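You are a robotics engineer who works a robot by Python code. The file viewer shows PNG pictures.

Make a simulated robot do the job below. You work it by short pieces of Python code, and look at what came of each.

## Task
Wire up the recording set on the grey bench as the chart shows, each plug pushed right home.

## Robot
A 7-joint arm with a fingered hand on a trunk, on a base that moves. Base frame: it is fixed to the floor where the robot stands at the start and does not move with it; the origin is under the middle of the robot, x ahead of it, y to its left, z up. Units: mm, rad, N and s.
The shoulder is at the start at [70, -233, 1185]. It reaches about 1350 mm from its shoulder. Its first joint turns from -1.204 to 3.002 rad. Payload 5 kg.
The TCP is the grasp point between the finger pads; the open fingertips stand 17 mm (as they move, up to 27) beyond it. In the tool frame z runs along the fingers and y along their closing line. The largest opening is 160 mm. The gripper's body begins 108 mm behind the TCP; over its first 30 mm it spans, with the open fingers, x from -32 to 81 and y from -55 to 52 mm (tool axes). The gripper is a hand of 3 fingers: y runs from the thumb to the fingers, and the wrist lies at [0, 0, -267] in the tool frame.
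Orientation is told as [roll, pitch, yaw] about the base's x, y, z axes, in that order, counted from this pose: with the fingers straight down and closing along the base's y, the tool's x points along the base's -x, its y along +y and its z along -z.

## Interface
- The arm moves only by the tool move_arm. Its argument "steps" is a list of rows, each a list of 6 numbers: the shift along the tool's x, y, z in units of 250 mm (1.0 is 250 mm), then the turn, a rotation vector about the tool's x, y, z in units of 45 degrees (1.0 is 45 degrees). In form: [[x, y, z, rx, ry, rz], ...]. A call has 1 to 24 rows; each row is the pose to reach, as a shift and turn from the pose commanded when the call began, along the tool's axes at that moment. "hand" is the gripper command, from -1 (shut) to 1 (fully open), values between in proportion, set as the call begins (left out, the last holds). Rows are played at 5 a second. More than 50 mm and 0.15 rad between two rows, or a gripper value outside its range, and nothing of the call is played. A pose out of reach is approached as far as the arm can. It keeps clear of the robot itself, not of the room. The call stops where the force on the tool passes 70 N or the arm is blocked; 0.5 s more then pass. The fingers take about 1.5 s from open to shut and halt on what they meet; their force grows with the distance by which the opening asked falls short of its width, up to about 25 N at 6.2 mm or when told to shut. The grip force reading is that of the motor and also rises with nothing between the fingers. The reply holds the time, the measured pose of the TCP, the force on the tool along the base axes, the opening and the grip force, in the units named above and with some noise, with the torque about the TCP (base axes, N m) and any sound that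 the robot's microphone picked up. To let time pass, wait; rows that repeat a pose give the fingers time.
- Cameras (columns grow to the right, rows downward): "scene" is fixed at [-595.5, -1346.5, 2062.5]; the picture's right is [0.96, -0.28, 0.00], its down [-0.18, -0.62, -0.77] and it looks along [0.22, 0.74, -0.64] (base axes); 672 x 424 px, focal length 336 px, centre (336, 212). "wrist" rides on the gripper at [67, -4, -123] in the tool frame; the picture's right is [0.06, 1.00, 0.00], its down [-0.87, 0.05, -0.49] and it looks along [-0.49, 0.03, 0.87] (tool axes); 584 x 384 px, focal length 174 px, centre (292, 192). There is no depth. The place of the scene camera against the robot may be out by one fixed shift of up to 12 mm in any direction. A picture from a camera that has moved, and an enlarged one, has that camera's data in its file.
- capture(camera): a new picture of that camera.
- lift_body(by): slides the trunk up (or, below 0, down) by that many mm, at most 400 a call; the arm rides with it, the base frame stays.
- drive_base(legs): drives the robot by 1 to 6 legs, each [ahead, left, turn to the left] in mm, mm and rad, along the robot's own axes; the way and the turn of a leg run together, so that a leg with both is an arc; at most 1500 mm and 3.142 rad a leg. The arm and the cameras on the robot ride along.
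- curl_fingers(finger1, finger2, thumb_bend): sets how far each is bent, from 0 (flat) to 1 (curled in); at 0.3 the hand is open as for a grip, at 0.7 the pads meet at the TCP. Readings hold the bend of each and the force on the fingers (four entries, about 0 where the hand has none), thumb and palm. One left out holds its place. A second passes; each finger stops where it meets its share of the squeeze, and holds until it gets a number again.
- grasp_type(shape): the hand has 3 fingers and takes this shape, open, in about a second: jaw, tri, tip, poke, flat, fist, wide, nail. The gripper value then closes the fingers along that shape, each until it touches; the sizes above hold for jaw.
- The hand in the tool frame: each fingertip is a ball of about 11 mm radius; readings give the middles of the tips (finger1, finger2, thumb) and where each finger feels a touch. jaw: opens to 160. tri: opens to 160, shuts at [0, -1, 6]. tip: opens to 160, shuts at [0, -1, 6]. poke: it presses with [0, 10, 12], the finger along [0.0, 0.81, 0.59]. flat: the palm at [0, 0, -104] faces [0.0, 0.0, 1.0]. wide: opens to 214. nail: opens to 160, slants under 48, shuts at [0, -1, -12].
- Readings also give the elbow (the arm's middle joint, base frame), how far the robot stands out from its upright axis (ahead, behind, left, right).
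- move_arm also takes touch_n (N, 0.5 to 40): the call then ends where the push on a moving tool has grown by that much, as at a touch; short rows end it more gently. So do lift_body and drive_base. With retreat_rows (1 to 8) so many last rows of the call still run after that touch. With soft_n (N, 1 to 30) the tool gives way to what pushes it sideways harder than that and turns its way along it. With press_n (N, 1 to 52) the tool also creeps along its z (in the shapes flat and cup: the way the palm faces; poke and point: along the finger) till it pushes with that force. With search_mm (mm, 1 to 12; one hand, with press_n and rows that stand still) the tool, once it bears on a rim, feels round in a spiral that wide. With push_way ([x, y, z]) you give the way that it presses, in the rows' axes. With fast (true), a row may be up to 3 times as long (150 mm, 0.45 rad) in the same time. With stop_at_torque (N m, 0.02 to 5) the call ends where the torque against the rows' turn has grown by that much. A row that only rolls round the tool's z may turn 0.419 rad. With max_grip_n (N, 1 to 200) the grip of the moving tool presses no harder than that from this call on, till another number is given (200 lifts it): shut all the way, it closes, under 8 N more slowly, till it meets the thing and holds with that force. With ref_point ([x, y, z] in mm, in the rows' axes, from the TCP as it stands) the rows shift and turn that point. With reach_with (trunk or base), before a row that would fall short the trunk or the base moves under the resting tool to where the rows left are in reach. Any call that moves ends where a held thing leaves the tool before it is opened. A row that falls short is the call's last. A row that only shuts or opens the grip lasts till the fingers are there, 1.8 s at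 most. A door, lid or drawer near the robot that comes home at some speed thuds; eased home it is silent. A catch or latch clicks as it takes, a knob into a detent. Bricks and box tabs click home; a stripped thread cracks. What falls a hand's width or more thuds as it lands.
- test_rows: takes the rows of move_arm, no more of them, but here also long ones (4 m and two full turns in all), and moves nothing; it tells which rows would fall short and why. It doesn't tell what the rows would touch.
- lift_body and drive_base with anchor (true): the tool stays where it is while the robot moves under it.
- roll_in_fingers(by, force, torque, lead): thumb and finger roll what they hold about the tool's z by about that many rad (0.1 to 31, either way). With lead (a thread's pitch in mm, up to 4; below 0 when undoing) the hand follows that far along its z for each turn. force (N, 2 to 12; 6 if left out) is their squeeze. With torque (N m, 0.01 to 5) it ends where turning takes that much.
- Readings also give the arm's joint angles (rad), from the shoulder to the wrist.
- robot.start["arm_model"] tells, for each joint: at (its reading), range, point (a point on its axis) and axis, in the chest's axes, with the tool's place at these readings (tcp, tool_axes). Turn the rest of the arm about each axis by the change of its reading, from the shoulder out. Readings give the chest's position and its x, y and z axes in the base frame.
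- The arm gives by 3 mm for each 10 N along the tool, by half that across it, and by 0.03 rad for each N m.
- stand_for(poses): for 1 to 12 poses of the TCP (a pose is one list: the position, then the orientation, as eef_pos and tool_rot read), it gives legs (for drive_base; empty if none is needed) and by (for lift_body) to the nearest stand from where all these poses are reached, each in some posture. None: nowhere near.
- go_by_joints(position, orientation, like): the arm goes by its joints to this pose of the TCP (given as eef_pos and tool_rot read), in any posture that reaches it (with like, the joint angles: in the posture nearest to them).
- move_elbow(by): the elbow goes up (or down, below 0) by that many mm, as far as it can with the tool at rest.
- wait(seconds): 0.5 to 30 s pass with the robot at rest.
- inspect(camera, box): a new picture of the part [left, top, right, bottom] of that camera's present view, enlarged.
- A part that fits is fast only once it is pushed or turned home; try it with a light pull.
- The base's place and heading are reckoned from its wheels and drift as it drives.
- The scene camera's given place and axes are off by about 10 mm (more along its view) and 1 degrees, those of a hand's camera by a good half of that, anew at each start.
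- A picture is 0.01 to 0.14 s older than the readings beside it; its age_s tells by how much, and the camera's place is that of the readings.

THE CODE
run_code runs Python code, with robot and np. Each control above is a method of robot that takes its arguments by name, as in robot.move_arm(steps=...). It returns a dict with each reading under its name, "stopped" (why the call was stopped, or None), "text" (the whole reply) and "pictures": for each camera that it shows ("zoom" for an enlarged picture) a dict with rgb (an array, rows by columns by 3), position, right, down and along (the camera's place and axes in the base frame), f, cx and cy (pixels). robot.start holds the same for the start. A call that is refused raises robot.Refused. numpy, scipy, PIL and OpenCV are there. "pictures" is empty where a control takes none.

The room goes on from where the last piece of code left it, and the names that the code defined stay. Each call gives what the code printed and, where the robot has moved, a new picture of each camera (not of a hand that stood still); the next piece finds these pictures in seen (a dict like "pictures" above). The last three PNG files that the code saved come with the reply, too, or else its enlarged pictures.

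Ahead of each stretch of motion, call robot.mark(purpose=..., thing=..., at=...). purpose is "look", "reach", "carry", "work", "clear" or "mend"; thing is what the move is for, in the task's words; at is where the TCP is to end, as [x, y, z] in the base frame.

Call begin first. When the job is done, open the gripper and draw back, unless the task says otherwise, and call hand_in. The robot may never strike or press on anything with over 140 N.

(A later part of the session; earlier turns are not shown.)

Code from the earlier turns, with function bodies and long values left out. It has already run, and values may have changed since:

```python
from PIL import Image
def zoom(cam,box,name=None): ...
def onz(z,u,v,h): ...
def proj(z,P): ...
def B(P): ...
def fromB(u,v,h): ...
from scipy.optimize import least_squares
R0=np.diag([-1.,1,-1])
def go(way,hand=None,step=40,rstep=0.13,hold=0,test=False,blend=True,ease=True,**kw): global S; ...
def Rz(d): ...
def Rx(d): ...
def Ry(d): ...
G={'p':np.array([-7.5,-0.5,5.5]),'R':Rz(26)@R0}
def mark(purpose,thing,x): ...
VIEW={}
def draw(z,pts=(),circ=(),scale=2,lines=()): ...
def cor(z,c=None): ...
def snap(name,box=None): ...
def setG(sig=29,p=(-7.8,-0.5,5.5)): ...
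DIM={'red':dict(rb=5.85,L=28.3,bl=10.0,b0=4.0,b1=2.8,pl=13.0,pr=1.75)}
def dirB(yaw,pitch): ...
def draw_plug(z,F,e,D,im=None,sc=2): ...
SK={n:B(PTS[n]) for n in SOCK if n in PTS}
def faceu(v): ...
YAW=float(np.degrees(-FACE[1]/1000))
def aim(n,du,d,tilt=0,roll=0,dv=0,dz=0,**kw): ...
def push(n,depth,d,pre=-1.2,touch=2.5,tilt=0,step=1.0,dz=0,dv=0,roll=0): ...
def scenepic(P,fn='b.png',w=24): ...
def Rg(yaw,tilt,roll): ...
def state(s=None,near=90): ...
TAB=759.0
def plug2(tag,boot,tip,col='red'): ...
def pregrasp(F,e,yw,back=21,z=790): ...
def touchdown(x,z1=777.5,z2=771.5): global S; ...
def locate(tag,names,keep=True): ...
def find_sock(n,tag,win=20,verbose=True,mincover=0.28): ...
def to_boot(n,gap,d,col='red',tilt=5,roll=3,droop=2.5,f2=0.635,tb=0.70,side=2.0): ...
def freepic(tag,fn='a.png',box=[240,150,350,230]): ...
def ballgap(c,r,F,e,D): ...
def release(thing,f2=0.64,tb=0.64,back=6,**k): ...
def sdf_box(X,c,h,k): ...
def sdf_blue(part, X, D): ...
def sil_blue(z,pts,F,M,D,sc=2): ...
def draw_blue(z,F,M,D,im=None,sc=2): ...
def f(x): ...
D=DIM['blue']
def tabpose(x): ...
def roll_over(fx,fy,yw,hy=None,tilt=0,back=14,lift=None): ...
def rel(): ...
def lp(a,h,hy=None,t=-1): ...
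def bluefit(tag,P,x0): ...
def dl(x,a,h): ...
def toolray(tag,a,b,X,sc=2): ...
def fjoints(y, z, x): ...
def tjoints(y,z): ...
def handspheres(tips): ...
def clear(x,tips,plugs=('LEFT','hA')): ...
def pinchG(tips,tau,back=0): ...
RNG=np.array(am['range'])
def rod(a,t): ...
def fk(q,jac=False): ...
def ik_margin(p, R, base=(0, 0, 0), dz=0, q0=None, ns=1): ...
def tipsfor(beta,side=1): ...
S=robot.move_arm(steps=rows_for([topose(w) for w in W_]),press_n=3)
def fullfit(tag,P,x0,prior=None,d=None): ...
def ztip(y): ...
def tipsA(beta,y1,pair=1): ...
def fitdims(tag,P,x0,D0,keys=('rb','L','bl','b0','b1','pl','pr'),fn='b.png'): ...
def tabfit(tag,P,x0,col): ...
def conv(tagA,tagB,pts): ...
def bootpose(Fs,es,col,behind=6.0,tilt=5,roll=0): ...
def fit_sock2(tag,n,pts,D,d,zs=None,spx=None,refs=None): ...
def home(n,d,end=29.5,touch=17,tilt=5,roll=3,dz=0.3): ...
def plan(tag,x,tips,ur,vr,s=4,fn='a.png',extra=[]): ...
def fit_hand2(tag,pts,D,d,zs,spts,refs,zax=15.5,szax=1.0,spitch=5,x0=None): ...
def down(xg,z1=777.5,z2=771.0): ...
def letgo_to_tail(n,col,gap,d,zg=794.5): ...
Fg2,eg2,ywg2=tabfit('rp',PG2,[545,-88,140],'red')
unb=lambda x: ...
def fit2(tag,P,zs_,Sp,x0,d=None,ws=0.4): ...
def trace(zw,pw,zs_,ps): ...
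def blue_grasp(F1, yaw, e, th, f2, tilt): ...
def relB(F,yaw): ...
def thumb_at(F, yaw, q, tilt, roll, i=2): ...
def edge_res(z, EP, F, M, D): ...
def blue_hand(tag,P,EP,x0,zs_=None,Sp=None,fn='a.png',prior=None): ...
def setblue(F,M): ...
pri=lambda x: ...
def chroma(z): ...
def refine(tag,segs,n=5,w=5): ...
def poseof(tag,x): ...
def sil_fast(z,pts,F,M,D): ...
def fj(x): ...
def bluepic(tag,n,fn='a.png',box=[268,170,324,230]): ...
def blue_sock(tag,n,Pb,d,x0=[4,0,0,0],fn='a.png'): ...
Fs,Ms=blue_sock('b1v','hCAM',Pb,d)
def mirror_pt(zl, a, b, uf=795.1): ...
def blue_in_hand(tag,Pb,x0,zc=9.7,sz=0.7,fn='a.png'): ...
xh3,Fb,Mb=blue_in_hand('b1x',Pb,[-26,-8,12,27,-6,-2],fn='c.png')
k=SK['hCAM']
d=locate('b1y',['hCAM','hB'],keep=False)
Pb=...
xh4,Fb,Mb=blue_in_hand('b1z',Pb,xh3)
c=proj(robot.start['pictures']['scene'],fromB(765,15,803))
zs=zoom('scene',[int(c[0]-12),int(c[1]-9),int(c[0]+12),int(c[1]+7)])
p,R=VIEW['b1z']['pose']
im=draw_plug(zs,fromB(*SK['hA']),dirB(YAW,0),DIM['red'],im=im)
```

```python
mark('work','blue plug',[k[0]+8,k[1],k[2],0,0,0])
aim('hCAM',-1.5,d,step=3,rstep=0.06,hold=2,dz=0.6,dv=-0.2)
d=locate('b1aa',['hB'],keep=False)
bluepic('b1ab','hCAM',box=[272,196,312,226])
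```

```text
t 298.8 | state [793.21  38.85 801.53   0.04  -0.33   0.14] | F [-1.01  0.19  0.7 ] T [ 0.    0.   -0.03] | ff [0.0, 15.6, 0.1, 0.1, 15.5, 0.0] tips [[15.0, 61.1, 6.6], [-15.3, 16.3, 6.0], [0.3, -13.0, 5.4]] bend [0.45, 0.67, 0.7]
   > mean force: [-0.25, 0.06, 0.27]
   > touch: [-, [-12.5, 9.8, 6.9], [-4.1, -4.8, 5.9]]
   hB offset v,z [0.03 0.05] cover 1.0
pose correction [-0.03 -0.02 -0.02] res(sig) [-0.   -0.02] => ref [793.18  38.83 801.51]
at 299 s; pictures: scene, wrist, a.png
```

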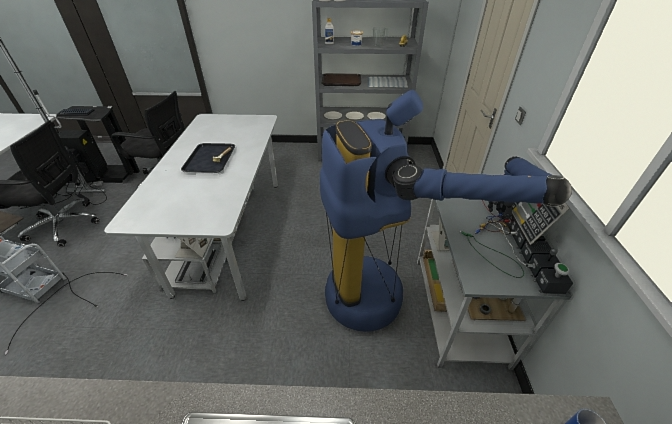

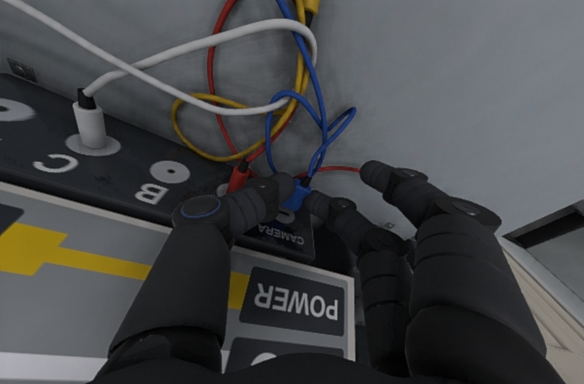

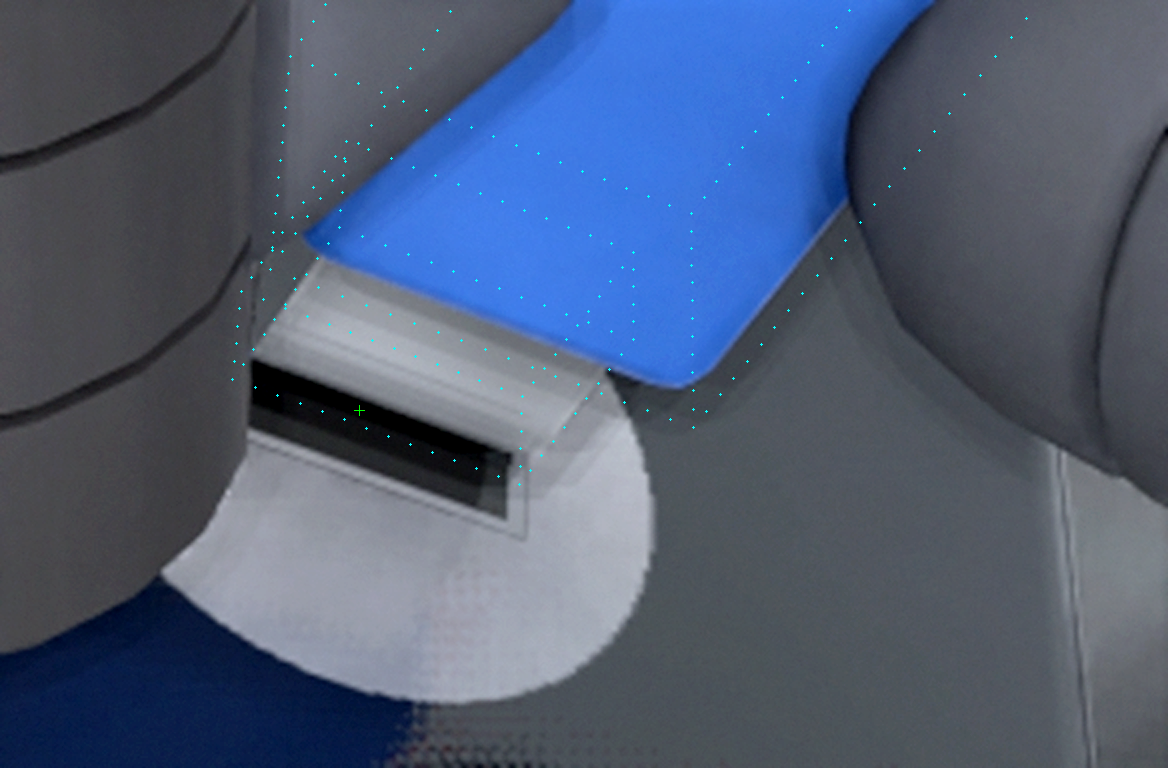

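```python
push('hCAM',5.0,d,pre=-0.8,touch=5,step=1,dz=0.6,dv=-0.2)
bluepic('b1ac','hCAM')
```

```text
t 300.9 | state [797.66  38.42 802.5    0.15   0.17  -0.24] | F [-1.83  0.45  0.7 ] T [-0.01  0.01 -0.02] | ff [0.1, 16.3, 0.1, 0.0, 16.3, 0.0] tips [[15.0, 61.1, 6.6], [-15.3, 16.3, 6.0], [-0.6, -12.4, 4.8]] bend [0.45, 0.66, 0.7]
   > touch: [-, [-12.2, 10.7, 7.3], [-4.0, -4.0, 6.4]]
   > stopped in row 7: the force on the tool changed by as much as was asked; the commanded pose now lies on the row's line, as far along as the tool got
at 301 s; pictures: scene, wrist, a.png
```

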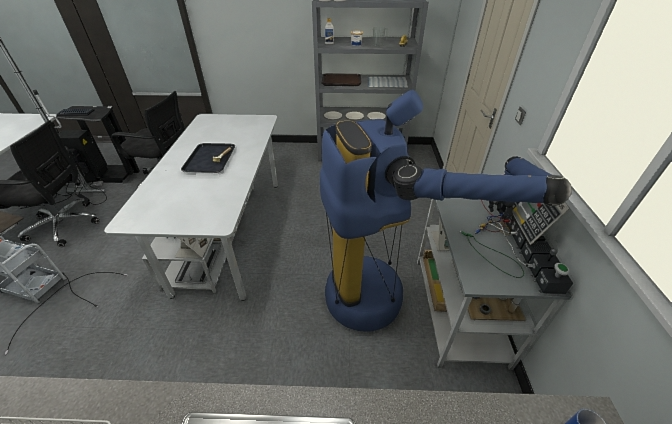

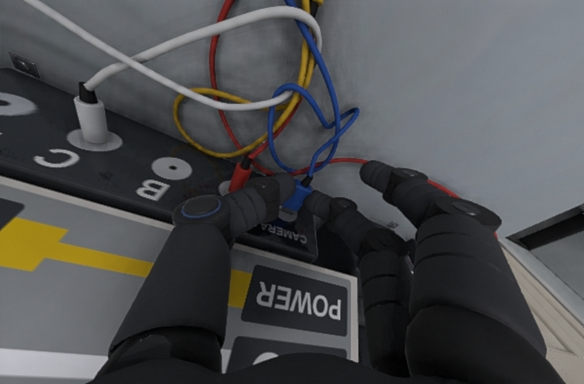

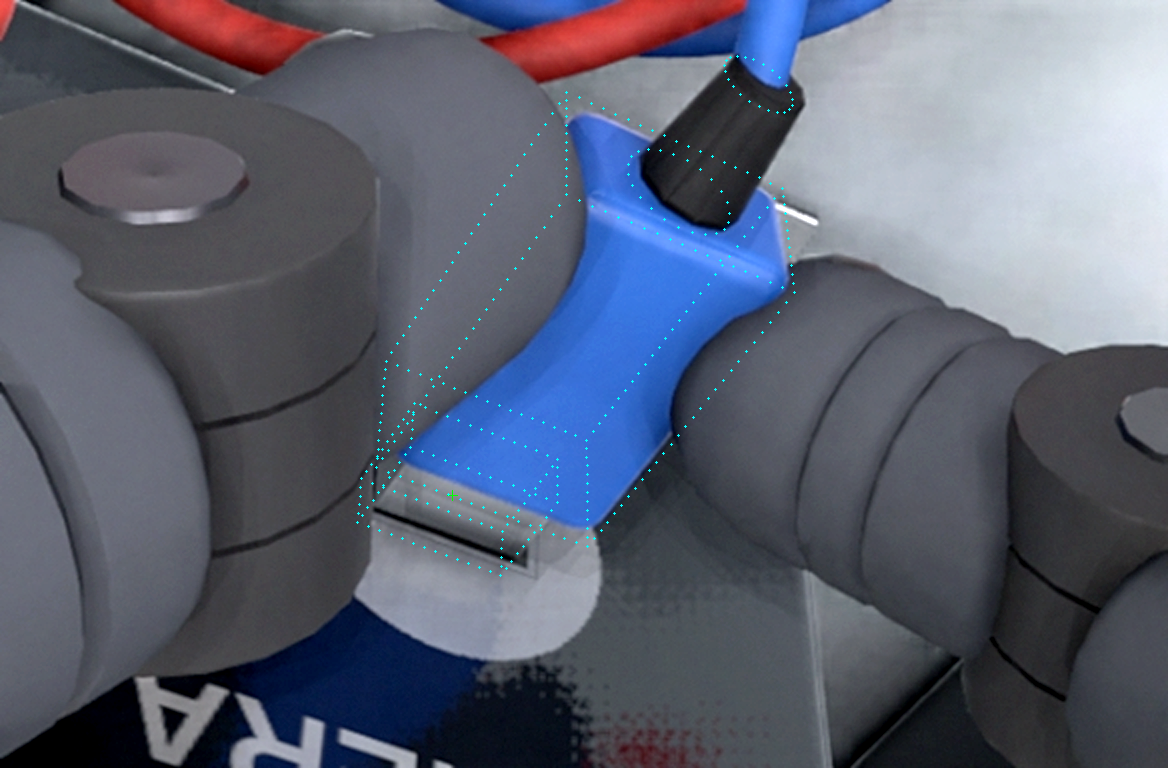

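```python
x=state(near=0);b=x.copy();b[:3]+=[11.0,0.2,-0.6];b[3:]=[YAW,0,0]
go([b],step=1.8,ease=False,blend=False,touch_n=17)
print([l for l in S['text'].split('\n') if 'heard' in l])
bluepic('b1ad','hCAM')
```

```text
t 302.8 | state [804.55  38.9  802.06   0.25  -0.11  -0.34] | F [-12.4   -2.31   2.8 ] T [0.07 0.03 0.01] | ff [0.0, 17.0, 0.0, 0.0, 19.7, 0.0] tips [[15.0, 61.1, 6.6], [-15.5, 17.9, 7.7], [0.0, -9.2, 4.0]] bend [0.45, 0.66, 0.71]
   > touch: [-, [-11.9, 11.5, 7.0], [-3.8, -3.1, 4.4]]
   > heard: snap
['heard: snap']
at 303 s; pictures: scene, wrist, a.png
```

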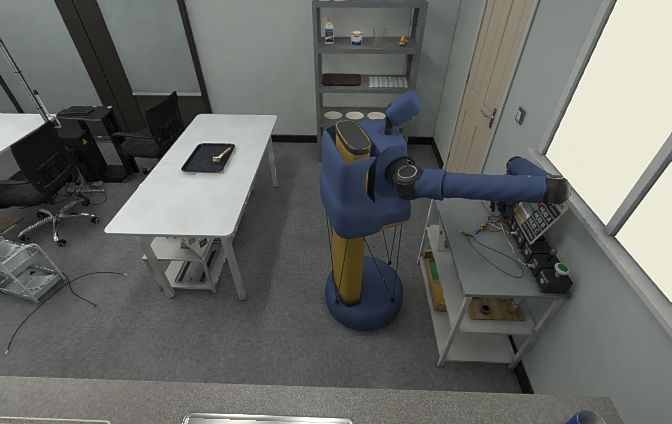

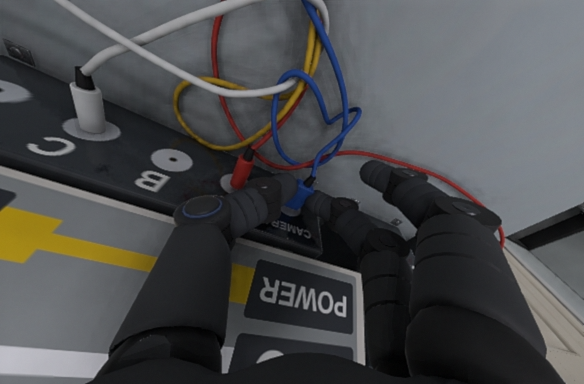

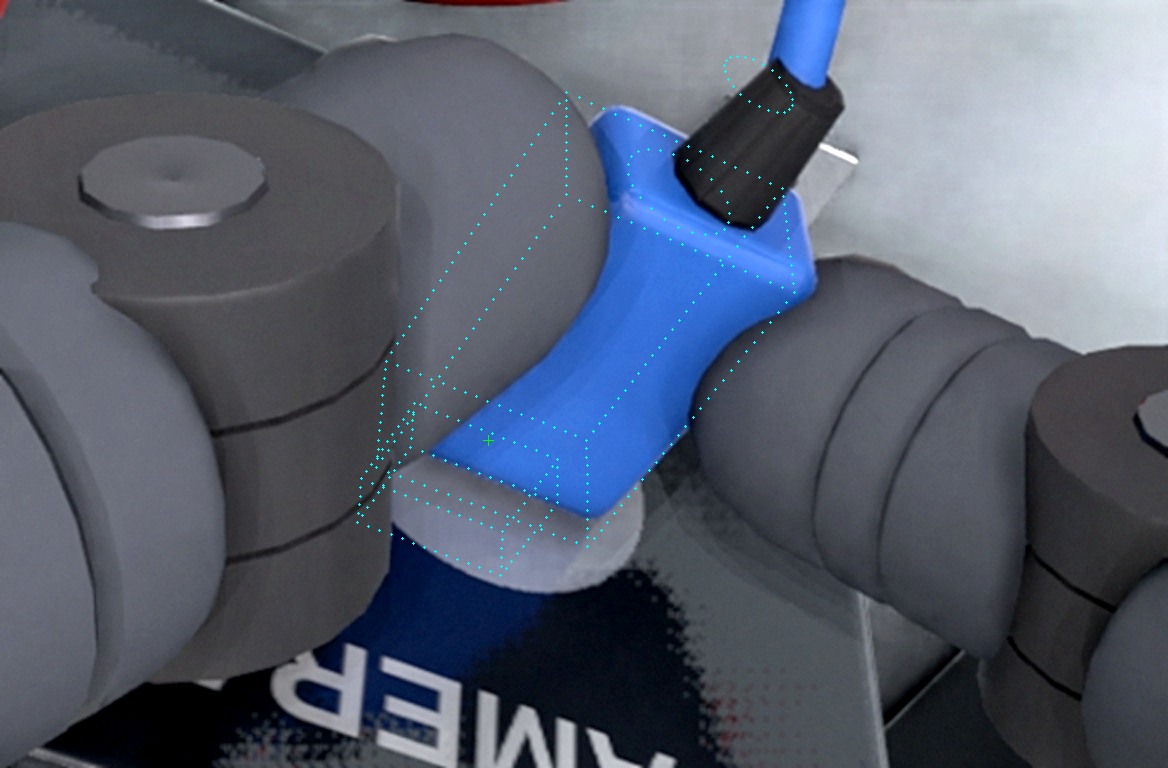

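```python
release('blue plug',f2=0.62,tb=0.68,back=3.2)
x=state(near=0);a=x.copy();a[:3]+=[-3,-3.5,2];b=x.copy();b[:3]+=[-12,-3.5,32]
go([a,b],step=10,blend=False,hold=1)
d=locate('b1ae',['hB'],keep=False)
z=cor(snap('b1af',[250,140,340,220]));z['position']=z['position']+fromB(*d)
Image.fromarray(draw_blue(z,fromB(*SK['hCAM']),Rg(YAW,0,0),D)).save('a.png')
zs=scenepic([620,-90,775],'b.png',w=30)
```

```text
t 303.3 | state [804.28  38.46 802.06   0.16  -0.06  -0.34] | F [-6.84 -2.58  1.3 ] T [0.03 0.02 0.01] | ff [0.0, 16.7, 0.0, 0.1, 19.2, 0.1] tips [[15.0, 61.1, 6.6], [-15.5, 17.9, 7.7], [0.1, -10.1, 3.7]] bend [0.45, 0.66, 0.71]
   > touch: [-, [-11.8, 11.7, 6.9], [-3.9, -3.0, 5.3]]
t 304.6 | state [805.08  38.71 801.57   0.37   0.31   0.11] | F [ 0.09 -2.18 -0.5 ] T [-0.02 -0.02 -0.02] | ff [0.0, 0.1, 0.0, 0.0, 1.6, 0.1] tips [[15.0, 61.1, 6.6], [-15.4, 26.0, 7.9], [-0.1, -11.9, 6.2]] bend [0.45, 0.63, 0.7]
   > mean force: [-3.08, 0.3, 0.7]
   > touch: [-, -, [-5.0, -3.0, 8.5]]
t 306.4 | state [793.61  34.48 834.67   0.45   0.22   0.19] | F [-0.44  0.06 -1.  ] T [ 0.02 -0.    0.01] | ff [0.0, 0.0, 0.0, 0.0, 0.1, 0.1] tips [[15.0, 61.1, 6.6], [-14.8, 25.6, 6.0], [0.3, -16.5, 4.9]] bend [0.45, 0.62, 0.68]
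   hB offset v,z [0.01 1.91] cover 1.0
pose correction [-0.76  0.3  -0.69] res(sig) [ 0.32 -0.42] => ref [792.85  34.77 833.99]
at 306 s; pictures: scene, wrist, a.png, b.png
```

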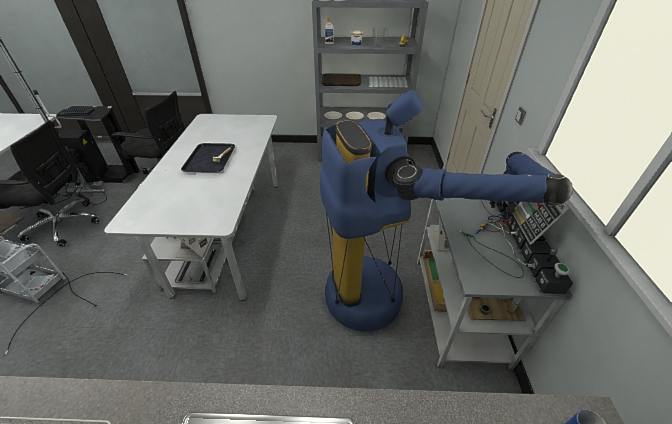

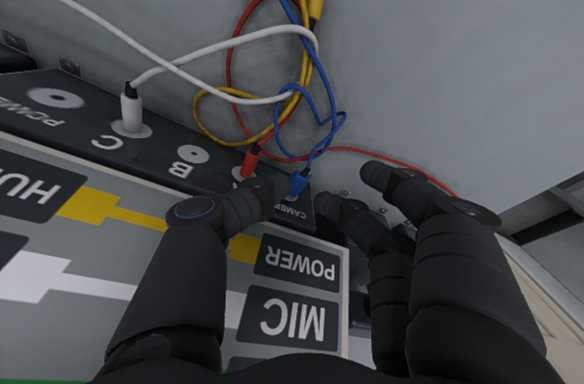

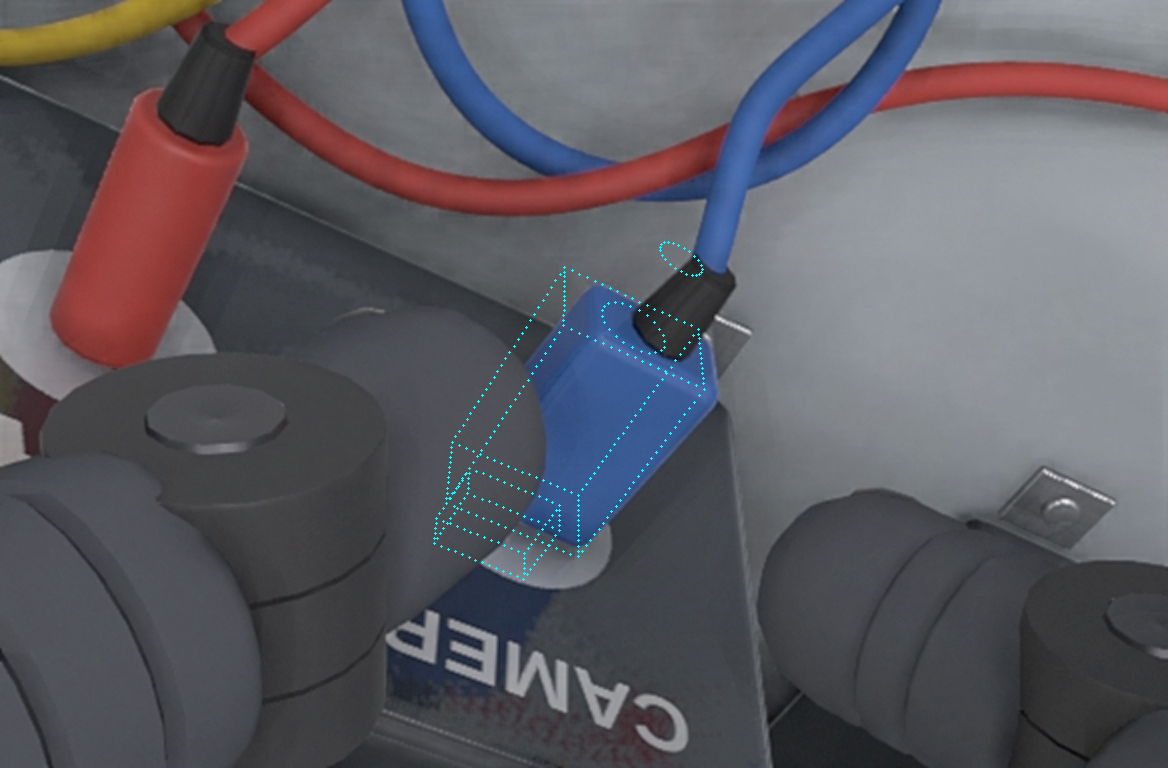

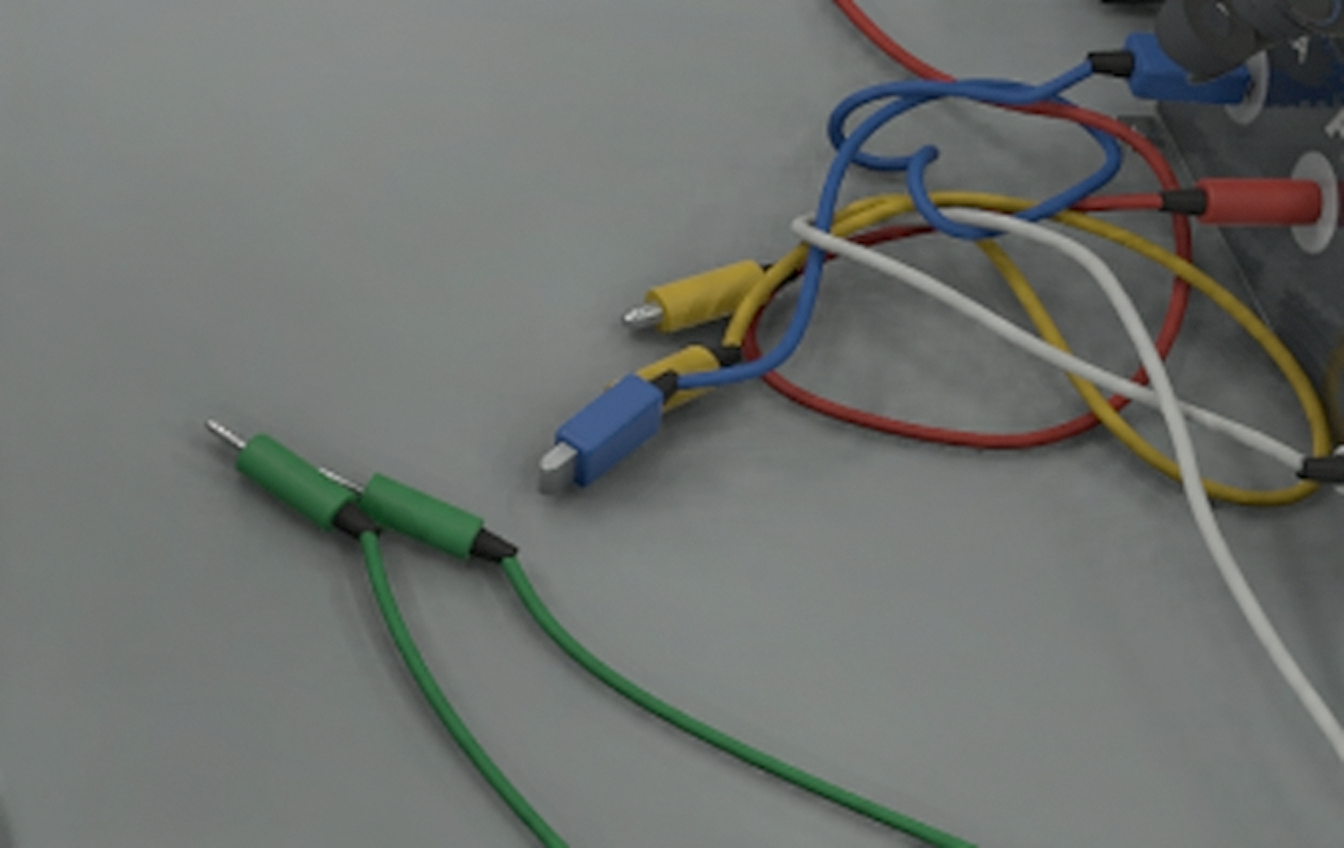

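```python
print(S['joint angles'],RNG)
def zthumb(y): return np.interp(y,[-80,-22,-13,-9,-3.5,2,8,13],[5,5.2,5.2,4,1.5,-4,-9,-13.5])
def tips_side(beta,pair,yo,sep=28.):
    dz=sep*np.sin(np.radians(abs(beta)));dy=np.sqrt(sep*sep-225-dz*dz)
    if beta>=0:
        ys=np.linspace(-18,13,200);yf=np.interp(5.3-dz,ztip(ys),ys);f=[yf,5.3-dz];t=[yf-dy,5.3]
    else:
        ys=np.linspace(13,-13,200);yt=np.interp(6.3-dz,zthumb(ys),ys);t=[yt,6.3-dz];f=[yt+dy,6.3]
    o=[yo,ztip(yo)]
    return ([[15,*o],[-15,*f],[0,*t]] if pair==2 else [[15,*f],[-15,*o],[0,*t]])
def sideG(tips,pair,beta,sgn,tau,off=5.,back=20):
    # frame of the plug lying level at the socket (x = pin, z = up), origin at the body's front
    f=np.array(tips[0 if pair==1 else 1],float);t=np.array(tips[2],float);n=(f-t)/np.linalg.norm(f-t);c=(f+t)/2
    up_=n if beta>=0 else -n
    w=np.array([0,0,-1.]);w-=n*(w@n);w/=np.linalg.norm(w)       # toward the wrist
    e0=np.cross(n,w);e0*=np.sign(e0[0])*sgn
    e=e0*np.cos(np.radians(tau))-w*np.sin(np.radians(tau));w2=w*np.cos(np.radians(tau))+e0*np.sin(np.radians(tau))
    M=np.array([e,np.cross(up_,e),up_]).T
    return c+e*back-w2*off,M,w2
Gs=dict(G);res=[]
for pair in(1,2):
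  for beta in(12,17,-17,-24):
    for sgn in(-1,1):
      for tau in(0,15,30,45):
        best=None
        for yo in(-18,-7,13,25,40,61):
            T=tips_side(beta,pair,yo);io=1 if pair==1 else 0
            if np.linalg.norm(np.array(T[io])-T[2])<24.5:continue
            F,M,w2=sideG(T,pair,beta,sgn,tau);G['p']=F;G['R']=M.T
            c=clear(list(SK['CAM'])+[YAW,0,0],T,plugs=('LEFT','hA','hCAM'))
            hp=min(((X-F)@w2+8.5-r) for nm,X,r in handspheres(T))   # on edge on the bench
            ob=min(np.linalg.norm(np.array(T[io])-(F-M[:,0]*s_))-11-6 for s_ in range(0,38,4))
            sc=min(min(v[0] for v in c.values()),hp+1.5,ob)
            if best is None or sc>best[0]:best=(round(sc,1),pair,beta,sgn,tau,yo,'left' if w2@M[:,1]>0 else 'right',round(hp,1),round(ob,1),{k_:v for k_,v in c.items() if v[0]<8})
        res.append(best)
G.update(Gs)
for r in sorted(res,key=lambda r:-r[0])[:24]:print(r)
```

```text
[1.911, 0.749, -2.019, 2.053, -1.183, -0.063, 1.143] [[-1.15  2.97]
 [-0.4   2.57]
 [-2.57  2.57]
 [ 0.03  2.51]
 [-1.47  1.47]
 [-2.01  2.01]
 [-3.    3.  ]]
(2.0, 2, -17, -1, 30, -18, 'left', np.float64(1.5), np.float64(25.5), {'table': (6.3, 'f21'), 'box': (2.0, 'th1')})
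(np.float64(0.6), 1, -17, -1, 45, -18, 'left', np.float64(-0.9), np.float64(25.9), {'table': (6.3, 'f11'), 'box': (2.2, 'f21')})
(np.float64(0.6), 2, -17, 1, 45, -18, 'right', np.float64(-0.9), np.float64(25.9), {'table': (6.3, 'f21'), 'box': (1.9, 'f10')})
(-2.0, 2, -24, -1, 30, -18, 'left', np.float64(-1.7), np.float64(26.5), {'box': (-2.0, 'th1')})
(-2.3, 1, -24, 1, 30, -18, 'right', np.float64(-1.7), np.float64(26.5), {'box': (-2.3, 'th1'), 'hCAM': (6.2, 'cam'), 'chart': (1.6, 'th2')})
(-2.6, 1, -17, 1, 30, -18, 'right', np.float64(1.5), np.float64(25.5), {'table': (6.3, 'f11'), 'box': (1.7, 'th1'), 'hA': (-1.3, 'cam'), 'hCAM': (-2.6, 'cam'), 'chart': (6.3, 'th1')})
(np.float64(-2.6), 1, -17, 1, 45, -18, 'right', np.float64(-4.1), np.float64(25.0), {'table': (6.3, 'f11'), 'box': (7.6, 'th0'), 'hCAM': (2.1, 'cam')})
(np.float64(-2.6), 2, -17, -1, 45, -18, 'left', np.float64(-4.1), np.float64(25.0), {'table': (6.3, 'f21'), 'box': (7.7, 'th0')})
(np.float64(-2.9), 1, 17, 1, 30, -18, 'left', np.float64(-4.4), np.float64(5.0), {'table': (1.0, 'th1'), 'box': (7.7, 'th0'), 'LEFT': (4.2, 'palm')})
(np.float64(-2.9), 2, 17, -1, 30, -18, 'right', np.float64(-4.4), np.float64(5.0), {'table': (1.0, 'th1'), 'box': (7.6, 'th0'), 'hCAM': (0.3, 'palm')})
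(-3.1, 1, -17, -1, 30, -18, 'left', np.float64(1.5), np.float64(26.2), {'table': (6.3, 'f11'), 'box': (-3.1, 'f20'), 'LEFT': (1.9, 'palm')})
(-3.3, 2, -17, 1, 30, -18, 'right', np.float64(1.5), np.float64(26.2), {'table': (6.3, 'f21'), 'box': (-3.3, 'f11'), 'hCAM': (0.0, 'palm')})
(-3.8, 1, -24, -1, 30, -18, 'left', np.float64(-0.3), np.float64(26.5), {'box': (-3.8, 'f20')})
(-4.0, 2, -24, 1, 30, -18, 'right', np.float64(-0.3), np.float64(26.5), {'box': (-4.0, 'f10')})
(np.float64(-4.6), 1, -24, 1, 45, -18, 'right', np.float64(-6.1), np.float64(26.5), {'box': (2.7, 'th1')})
(np.float64(-4.6), 2, -24, -1, 45, -18, 'left', np.float64(-6.1), np.float64(26.5), {'box': (2.9, 'th1')})
(-5.3, 2, -17, -1, 15, -18, 'left', np.float64(1.5), np.float64(25.8), {'table': (6.3, 'f21'), 'box': (-4.0, 'th1'), 'LEFT': (-5.3, 'palm')})
(-5.8, 1, 12, -1, 45, -18, 'right', np.float64(1.5), np.float64(18.1), {'table': (-5.8, 'th1'), 'box': (-4.3, 'f21'), 'chart': (2.6, 'f22')})
(-5.8, 1, 12, 1, 30, -18, 'left', np.float64(-1.7), np.float64(7.3), {'table': (-5.8, 'th1'), 'box': (7.7, 'th0'), 'LEFT': (-3.5, 'palm')})
(-5.8, 2, 12, 1, 45, -18, 'left', np.float64(1.5), np.float64(18.1), {'table': (-5.8, 'th1'), 'box': (-4.0, 'f10'), 'LEFT': (-5.0, 'cam')})
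(-6.3, 2, -24, -1, 15, -18, 'left', np.float64(1.5), np.float64(26.5), {'box': (-6.3, 'th1'), 'LEFT': (7.2, 'palm')})
(-7.0, 1, 17, -1, 45, -18, 'right', np.float64(1.5), np.float64(17.3), {'table': (1.0, 'th1'), 'box': (-7.0, 'f21'), 'chart': (-3.6, 'f21')})
(-7.3, 2, 12, -1, 30, -18, 'right', np.float64(-1.7), np.float64(7.3), {'table': (-5.8, 'th1'), 'box': (7.6, 'th0'), 'hCAM': (-7.3, 'palm')})
(-7.4, 2, 17, 1, 45, -18, 'left', np.float64(1.5), np.float64(17.3), {'table': (1.0, 'th1'), 'box': (-6.6, 'f11'), 'LEFT': (-7.4, 'cam')})
at 306 s; pictures: none, as the robot has not moved
```

```python
zl=dict(zs,cx=zs['cx']-0.7*28/60,cy=zs['cy']-14*28/60,position=np.array(zs['position']))
for q,h in (((555,468),8.5),((572,458),8.5),((675,382),12),((625,318),5.9),((770,272),7)):print(B(onz(zl,q[0]/2,q[1]/2,TAB+h)).round(1))
setG(33,(-7.6,-0.3,5.4))
x=state(near=0)
way=[[x[0]-25,x[1]-5,x[2]+18,8,6,0],[670,-30,872,90,0,0],[600,-100,855,175,0,0],[590,-112,815,198,0,0]]
go(way,test=True)
mark('reach','blue plug',way[-1])
go(way,step=40,rstep=0.14,hold=1)
z=cor(snap('b2b',[240,110,360,210]));Image.fromarray(draw(z)).save('a.png')
zs=scenepic([590,-105,770],'b.png',w=14)
```

```text
[592.5 -81.6 767.5]
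[597.8 -77.8 767.5]
[629.8 -52.6 771. ]
[627.9 -22.1 764.9]
[669.7  -4.3 766. ]
29 every row is in reach
fingertips at the last pose, as now bent (base frame): [[571.0, -339.0, 852.0], [541.0, -304.0, 852.0], [555.0, -262.0, 853.0]]
t 312.8 | state [ 589.46 -110.38  815.67  197.61    0.49   -0.07] | F [ 0.16  0.47 -0.3 ] T [-0.01  0.02  0.01] | ff [0.0, 0.1, 0.0, 0.0, 0.1, 0.0] tips [[15.0, 61.1, 6.6], [-14.8, 25.6, 6.0], [0.3, -16.5, 4.9]] bend [0.45, 0.62, 0.68]
at 313 s; pictures: scene, wrist, a.png, b.png
```

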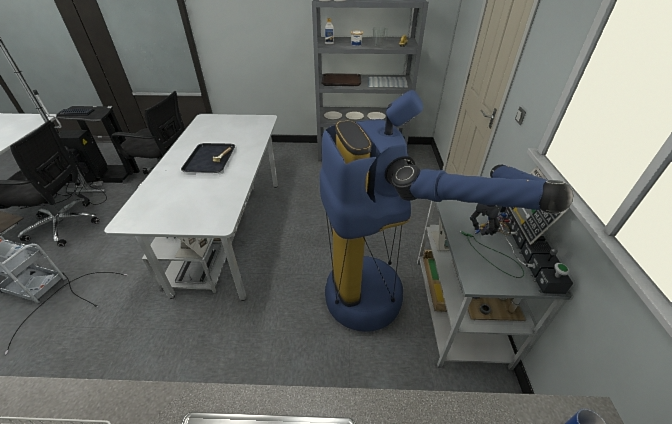

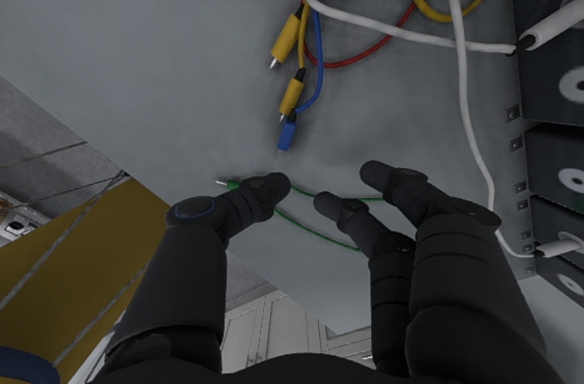

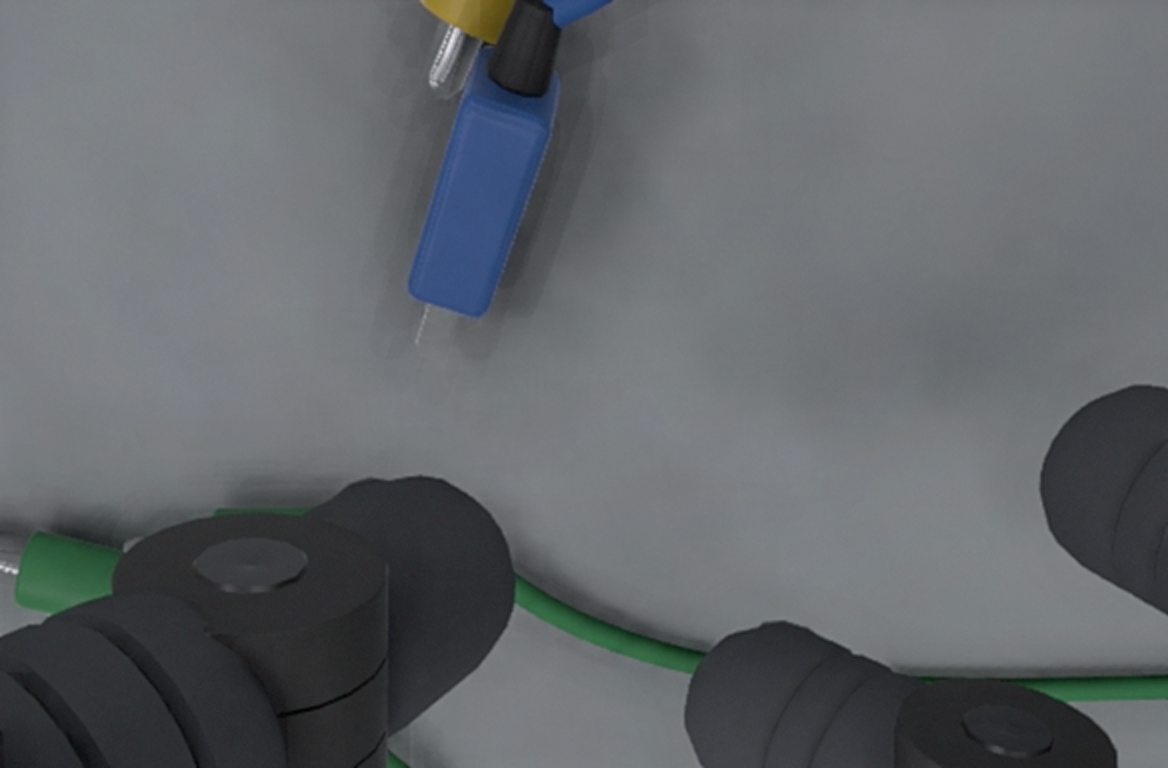

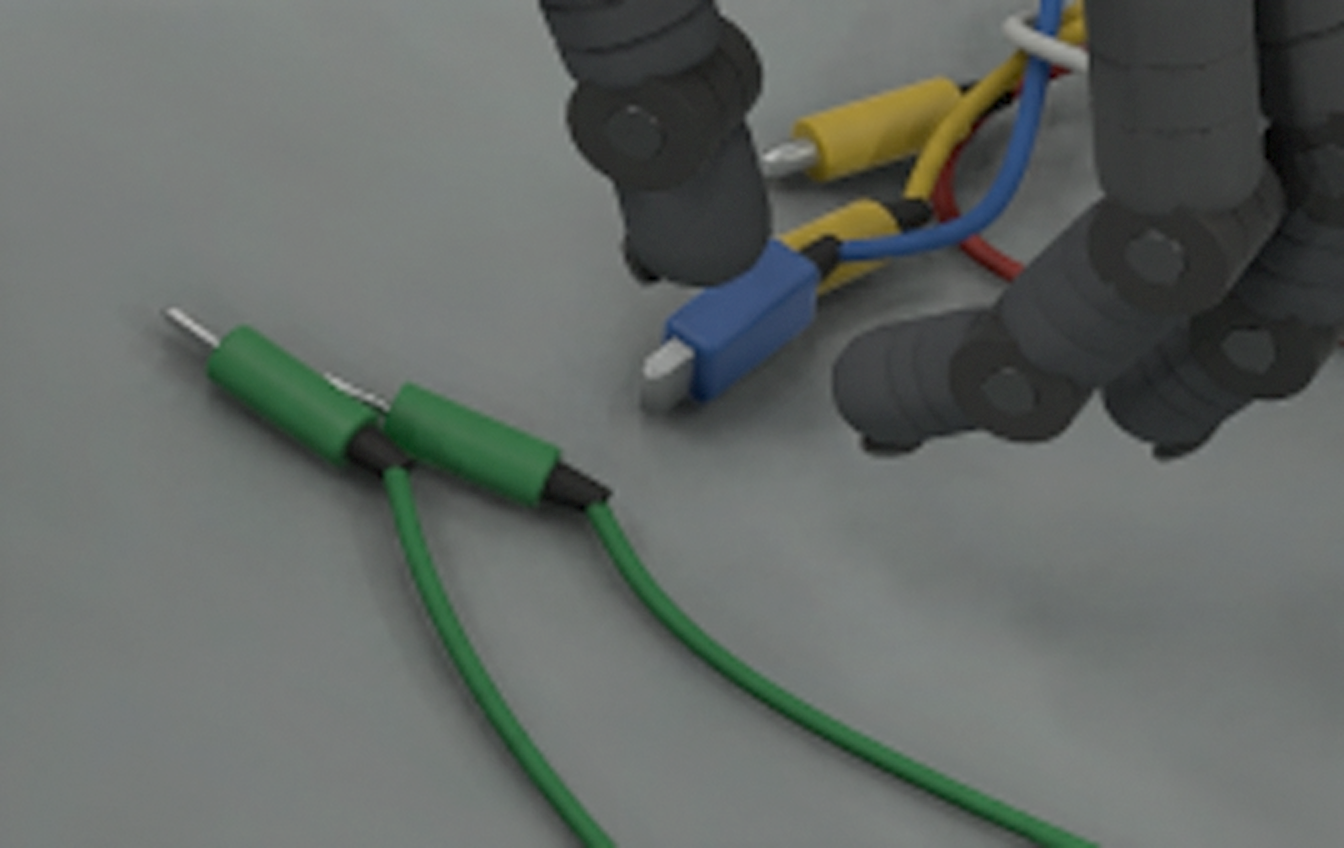

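```python
z=cor(snap('b2c',[258,92,322,162]));im=draw(z).astype(float);im=np.clip((im-30)*1.6,0,255).astype(np.uint8);Image.fromarray(im).save('a.png')
z=cor(snap('y0',[250,0,350,130]));Image.fromarray(draw(z)).save('b.png')
```

```text
at 313 s; pictures: a.png, b.png
```

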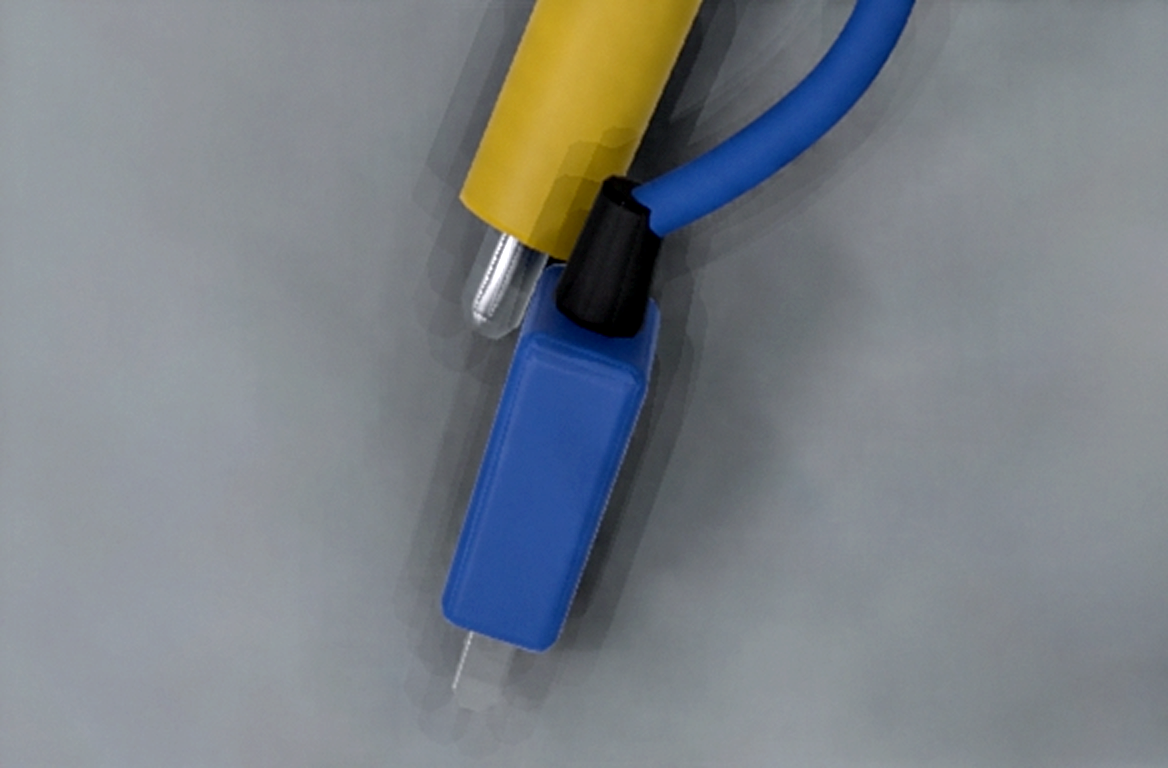

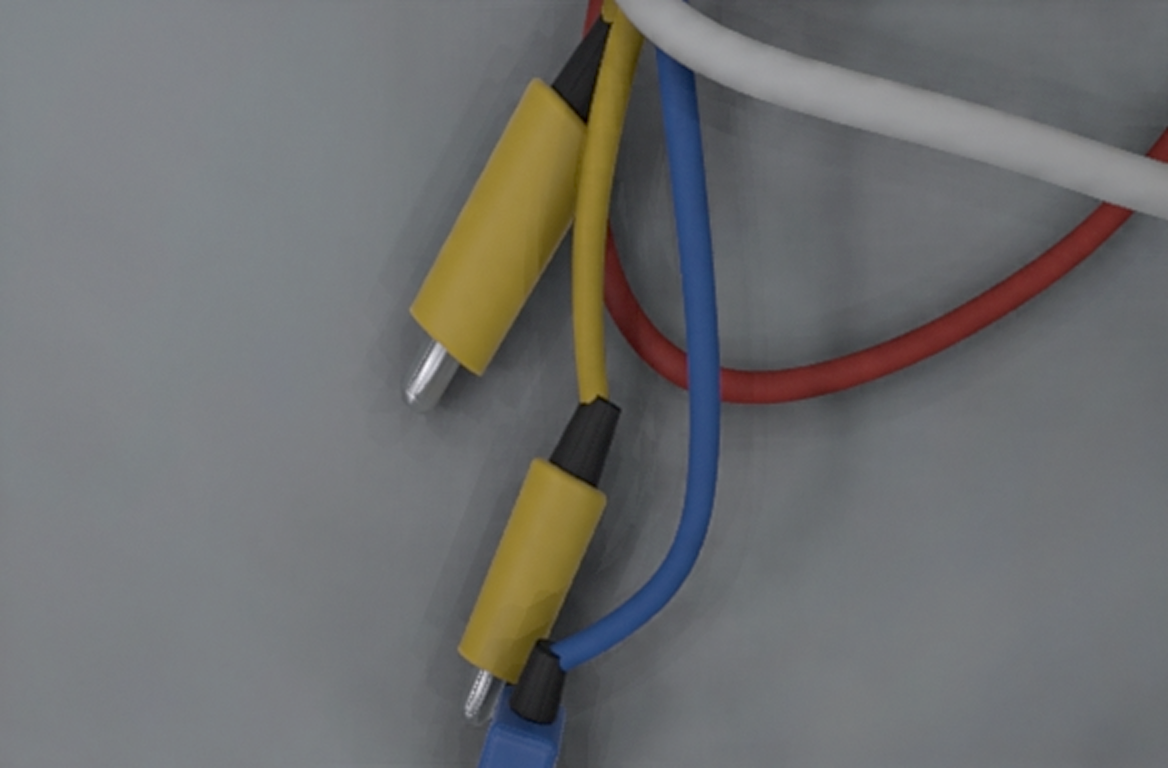

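```python
Pb=dict(body=refine('b2c',[((515,350),(449,590)),((470,631),(532,651)),((566,620),(650,375))])+refine('b2c',[((527,312),(543,278)),((658,315),(656,345))],n=2),boot=[(602,190),(560,285),(661,245),(645,315)])
def blue_free(tag,Pb,x0,fn='a.png',rest=True):
    z=cor(VIEW[tag])
    def low(x):
        F,M=unb(x);k_=D['k'];return min((F+M@np.array([a,b,c_]))[2]-TAB-k_ for a in(-k_,-D['L']+k_) for b in(-D['w']/2+k_,D['w']/2-k_) for c_ in(-D['t']/2+k_,D['t']/2-k_))
    s=least_squares(lambda x:np.r_[sil_fast(z,Pb,*unb(x),D)/0.1,(low(x)/0.5 if rest else 0)],x0,jac='3-point',x_scale=[1,1,1,2,2,2])
    print(s.x,'sd',np.sqrt(np.diag(np.linalg.inv(s.jac.T@s.jac))),'rms',np.sqrt(np.mean(s.fun**2)),'lowest',low(s.x))
    Image.fromarray(draw_blue(z,*unb(s.x),D)).save(fn);return s.x
xc2=blue_free('b2c',Pb,[596,-80,767.5,218,-3,90])
DIM['yellow']=dict(DIM['red'],pl=9.0,pr=2.7)
PY={'body':[(531,470),(495,560),(460,648),(490,673),(520,676),(560,600),(604,503)],'pin':[(472,685),(464,712),(503,688)],'boot':[(584,405),(553,455),(619,415),(600,478)]}
Fy2,ey2,ywy2=tabfit('y0',PY,[622,-52,210],'yellow')
PY={'body':[(527,90),(470,200),(413,308),(445,345),(485,368),(530,295),(570,228)],'pin':[(428,348),(406,388),(456,370),(435,402)],'boot':[(595,28),(557,80)]}
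Fy1,ey1,ywy1=tabfit('y0',PY,[636,-20,205],'yellow')
F2,M2=unb(xc2);M0=Rg(xc2[3],0,0);O=np.r_[F2[:2],TAB]
for nm,q in (('y2 tip',Fy2+ey2*9),('y2 front',Fy2),('y1 tip',Fy1+ey1*9),('g2 boot',Fg2-eg2*38),('g2 tail',Fg2-eg2*28),('g2 front',Fg2)):print(nm,((fromB(*q)-O)@M0).round(1))
```

```text
[595.97 -80.08 767.16 214.72 -18.21  90.31] sd [0.22 0.16 0.47 0.21 2.89 0.47] rms 0.6163447549698593 lowest 0.6463342817759665
y0 yellow [616.23 -56.73 208.33] res [-0.01  0.05  0.33  0.6  -0.75 -0.49 -0.19 -0.62 -0.16 -0.12 -0.48 -0.05
  0.05 -0.02]
y0 yellow [636.09 -20.41 197.31] res [ 0.31  0.16  0.27  0.11 -0.17  0.17  0.34 -0.74 -0.26 -0.17 -0.49 -0.08
  0.01]
y2 tip [-21.   -8.6   5.9]
y2 front [-30.   -7.6   5.9]
y1 tip [-58.4 -28.9   5.9]
g2 boot [37.5 15.6  5.9]
g2 tail [40.2  6.   5.9]
g2 front [ 47.8 -21.    5.9]
at 313 s; pictures: a.png
```

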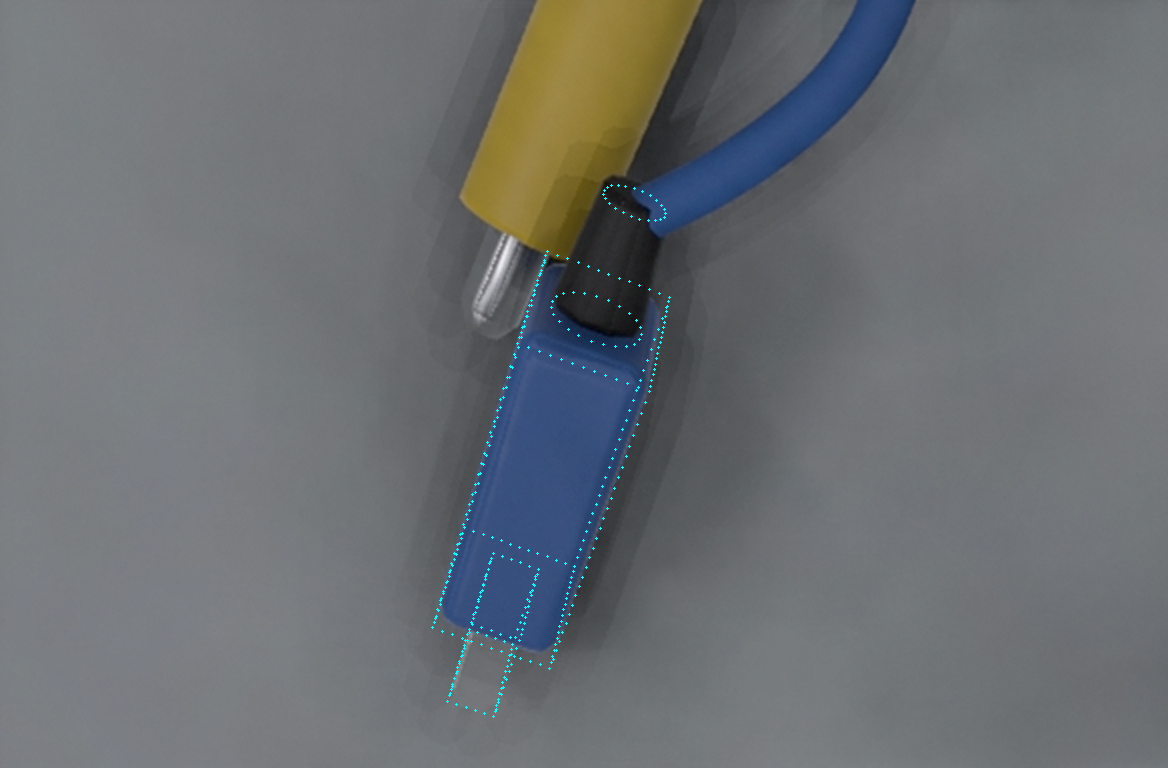

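```python
zsc2=dict(zs,cx=zs['cx']-0.7,cy=zs['cy']-14.0,position=np.array(zs['position']))
S2={'body':[(668,322),(690,298),(775,241),(805,258),(816,275),(814,318),(760,366),(712,401)],'boot':[(825,236),(830,274)]}
z=cor(VIEW['b2c'])
s=least_squares(lambda x:np.r_[sil_fast(z,Pb,*unb(x),D)/0.12,sil_fast(zsc2,S2,*unb(x),D)/0.4],xc2,jac='3-point',x_scale=[1,1,1,2,2,2]);print(s.x,np.sqrt(np.diag(np.linalg.inv(s.jac.T@s.jac))),s.fun.round(1))
xc2=s.x;im=draw_blue(zsc2,*unb(xc2),D)
for F,e_ in((Fy2,ey2),(Fy1,ey1)):draw_plug(zsc2,fromB(*F),fromB(*e_),DIM['yellow'],im=im)
Image.fromarray(im).save('a.png')
```

```text
[595.65 -80.45 767.18 214.82 -13.82  90.92] [0.08 0.09 0.41 0.21 1.11 0.53] [-0.   0.1  0.2  0.3  0.2  0.7  0.6  0.5  0.5  0.2 -0.4 -0.2  0.   0.4
  0.3  1.2  2.4  1.1  0.2  0.7 -0.6  1.2 -0.3 -2.2 -0.7 -1.1 -0.  -0.
  1.8  1.7  1.2 -0.4  0.7]
at 313 s; pictures: a.png
```

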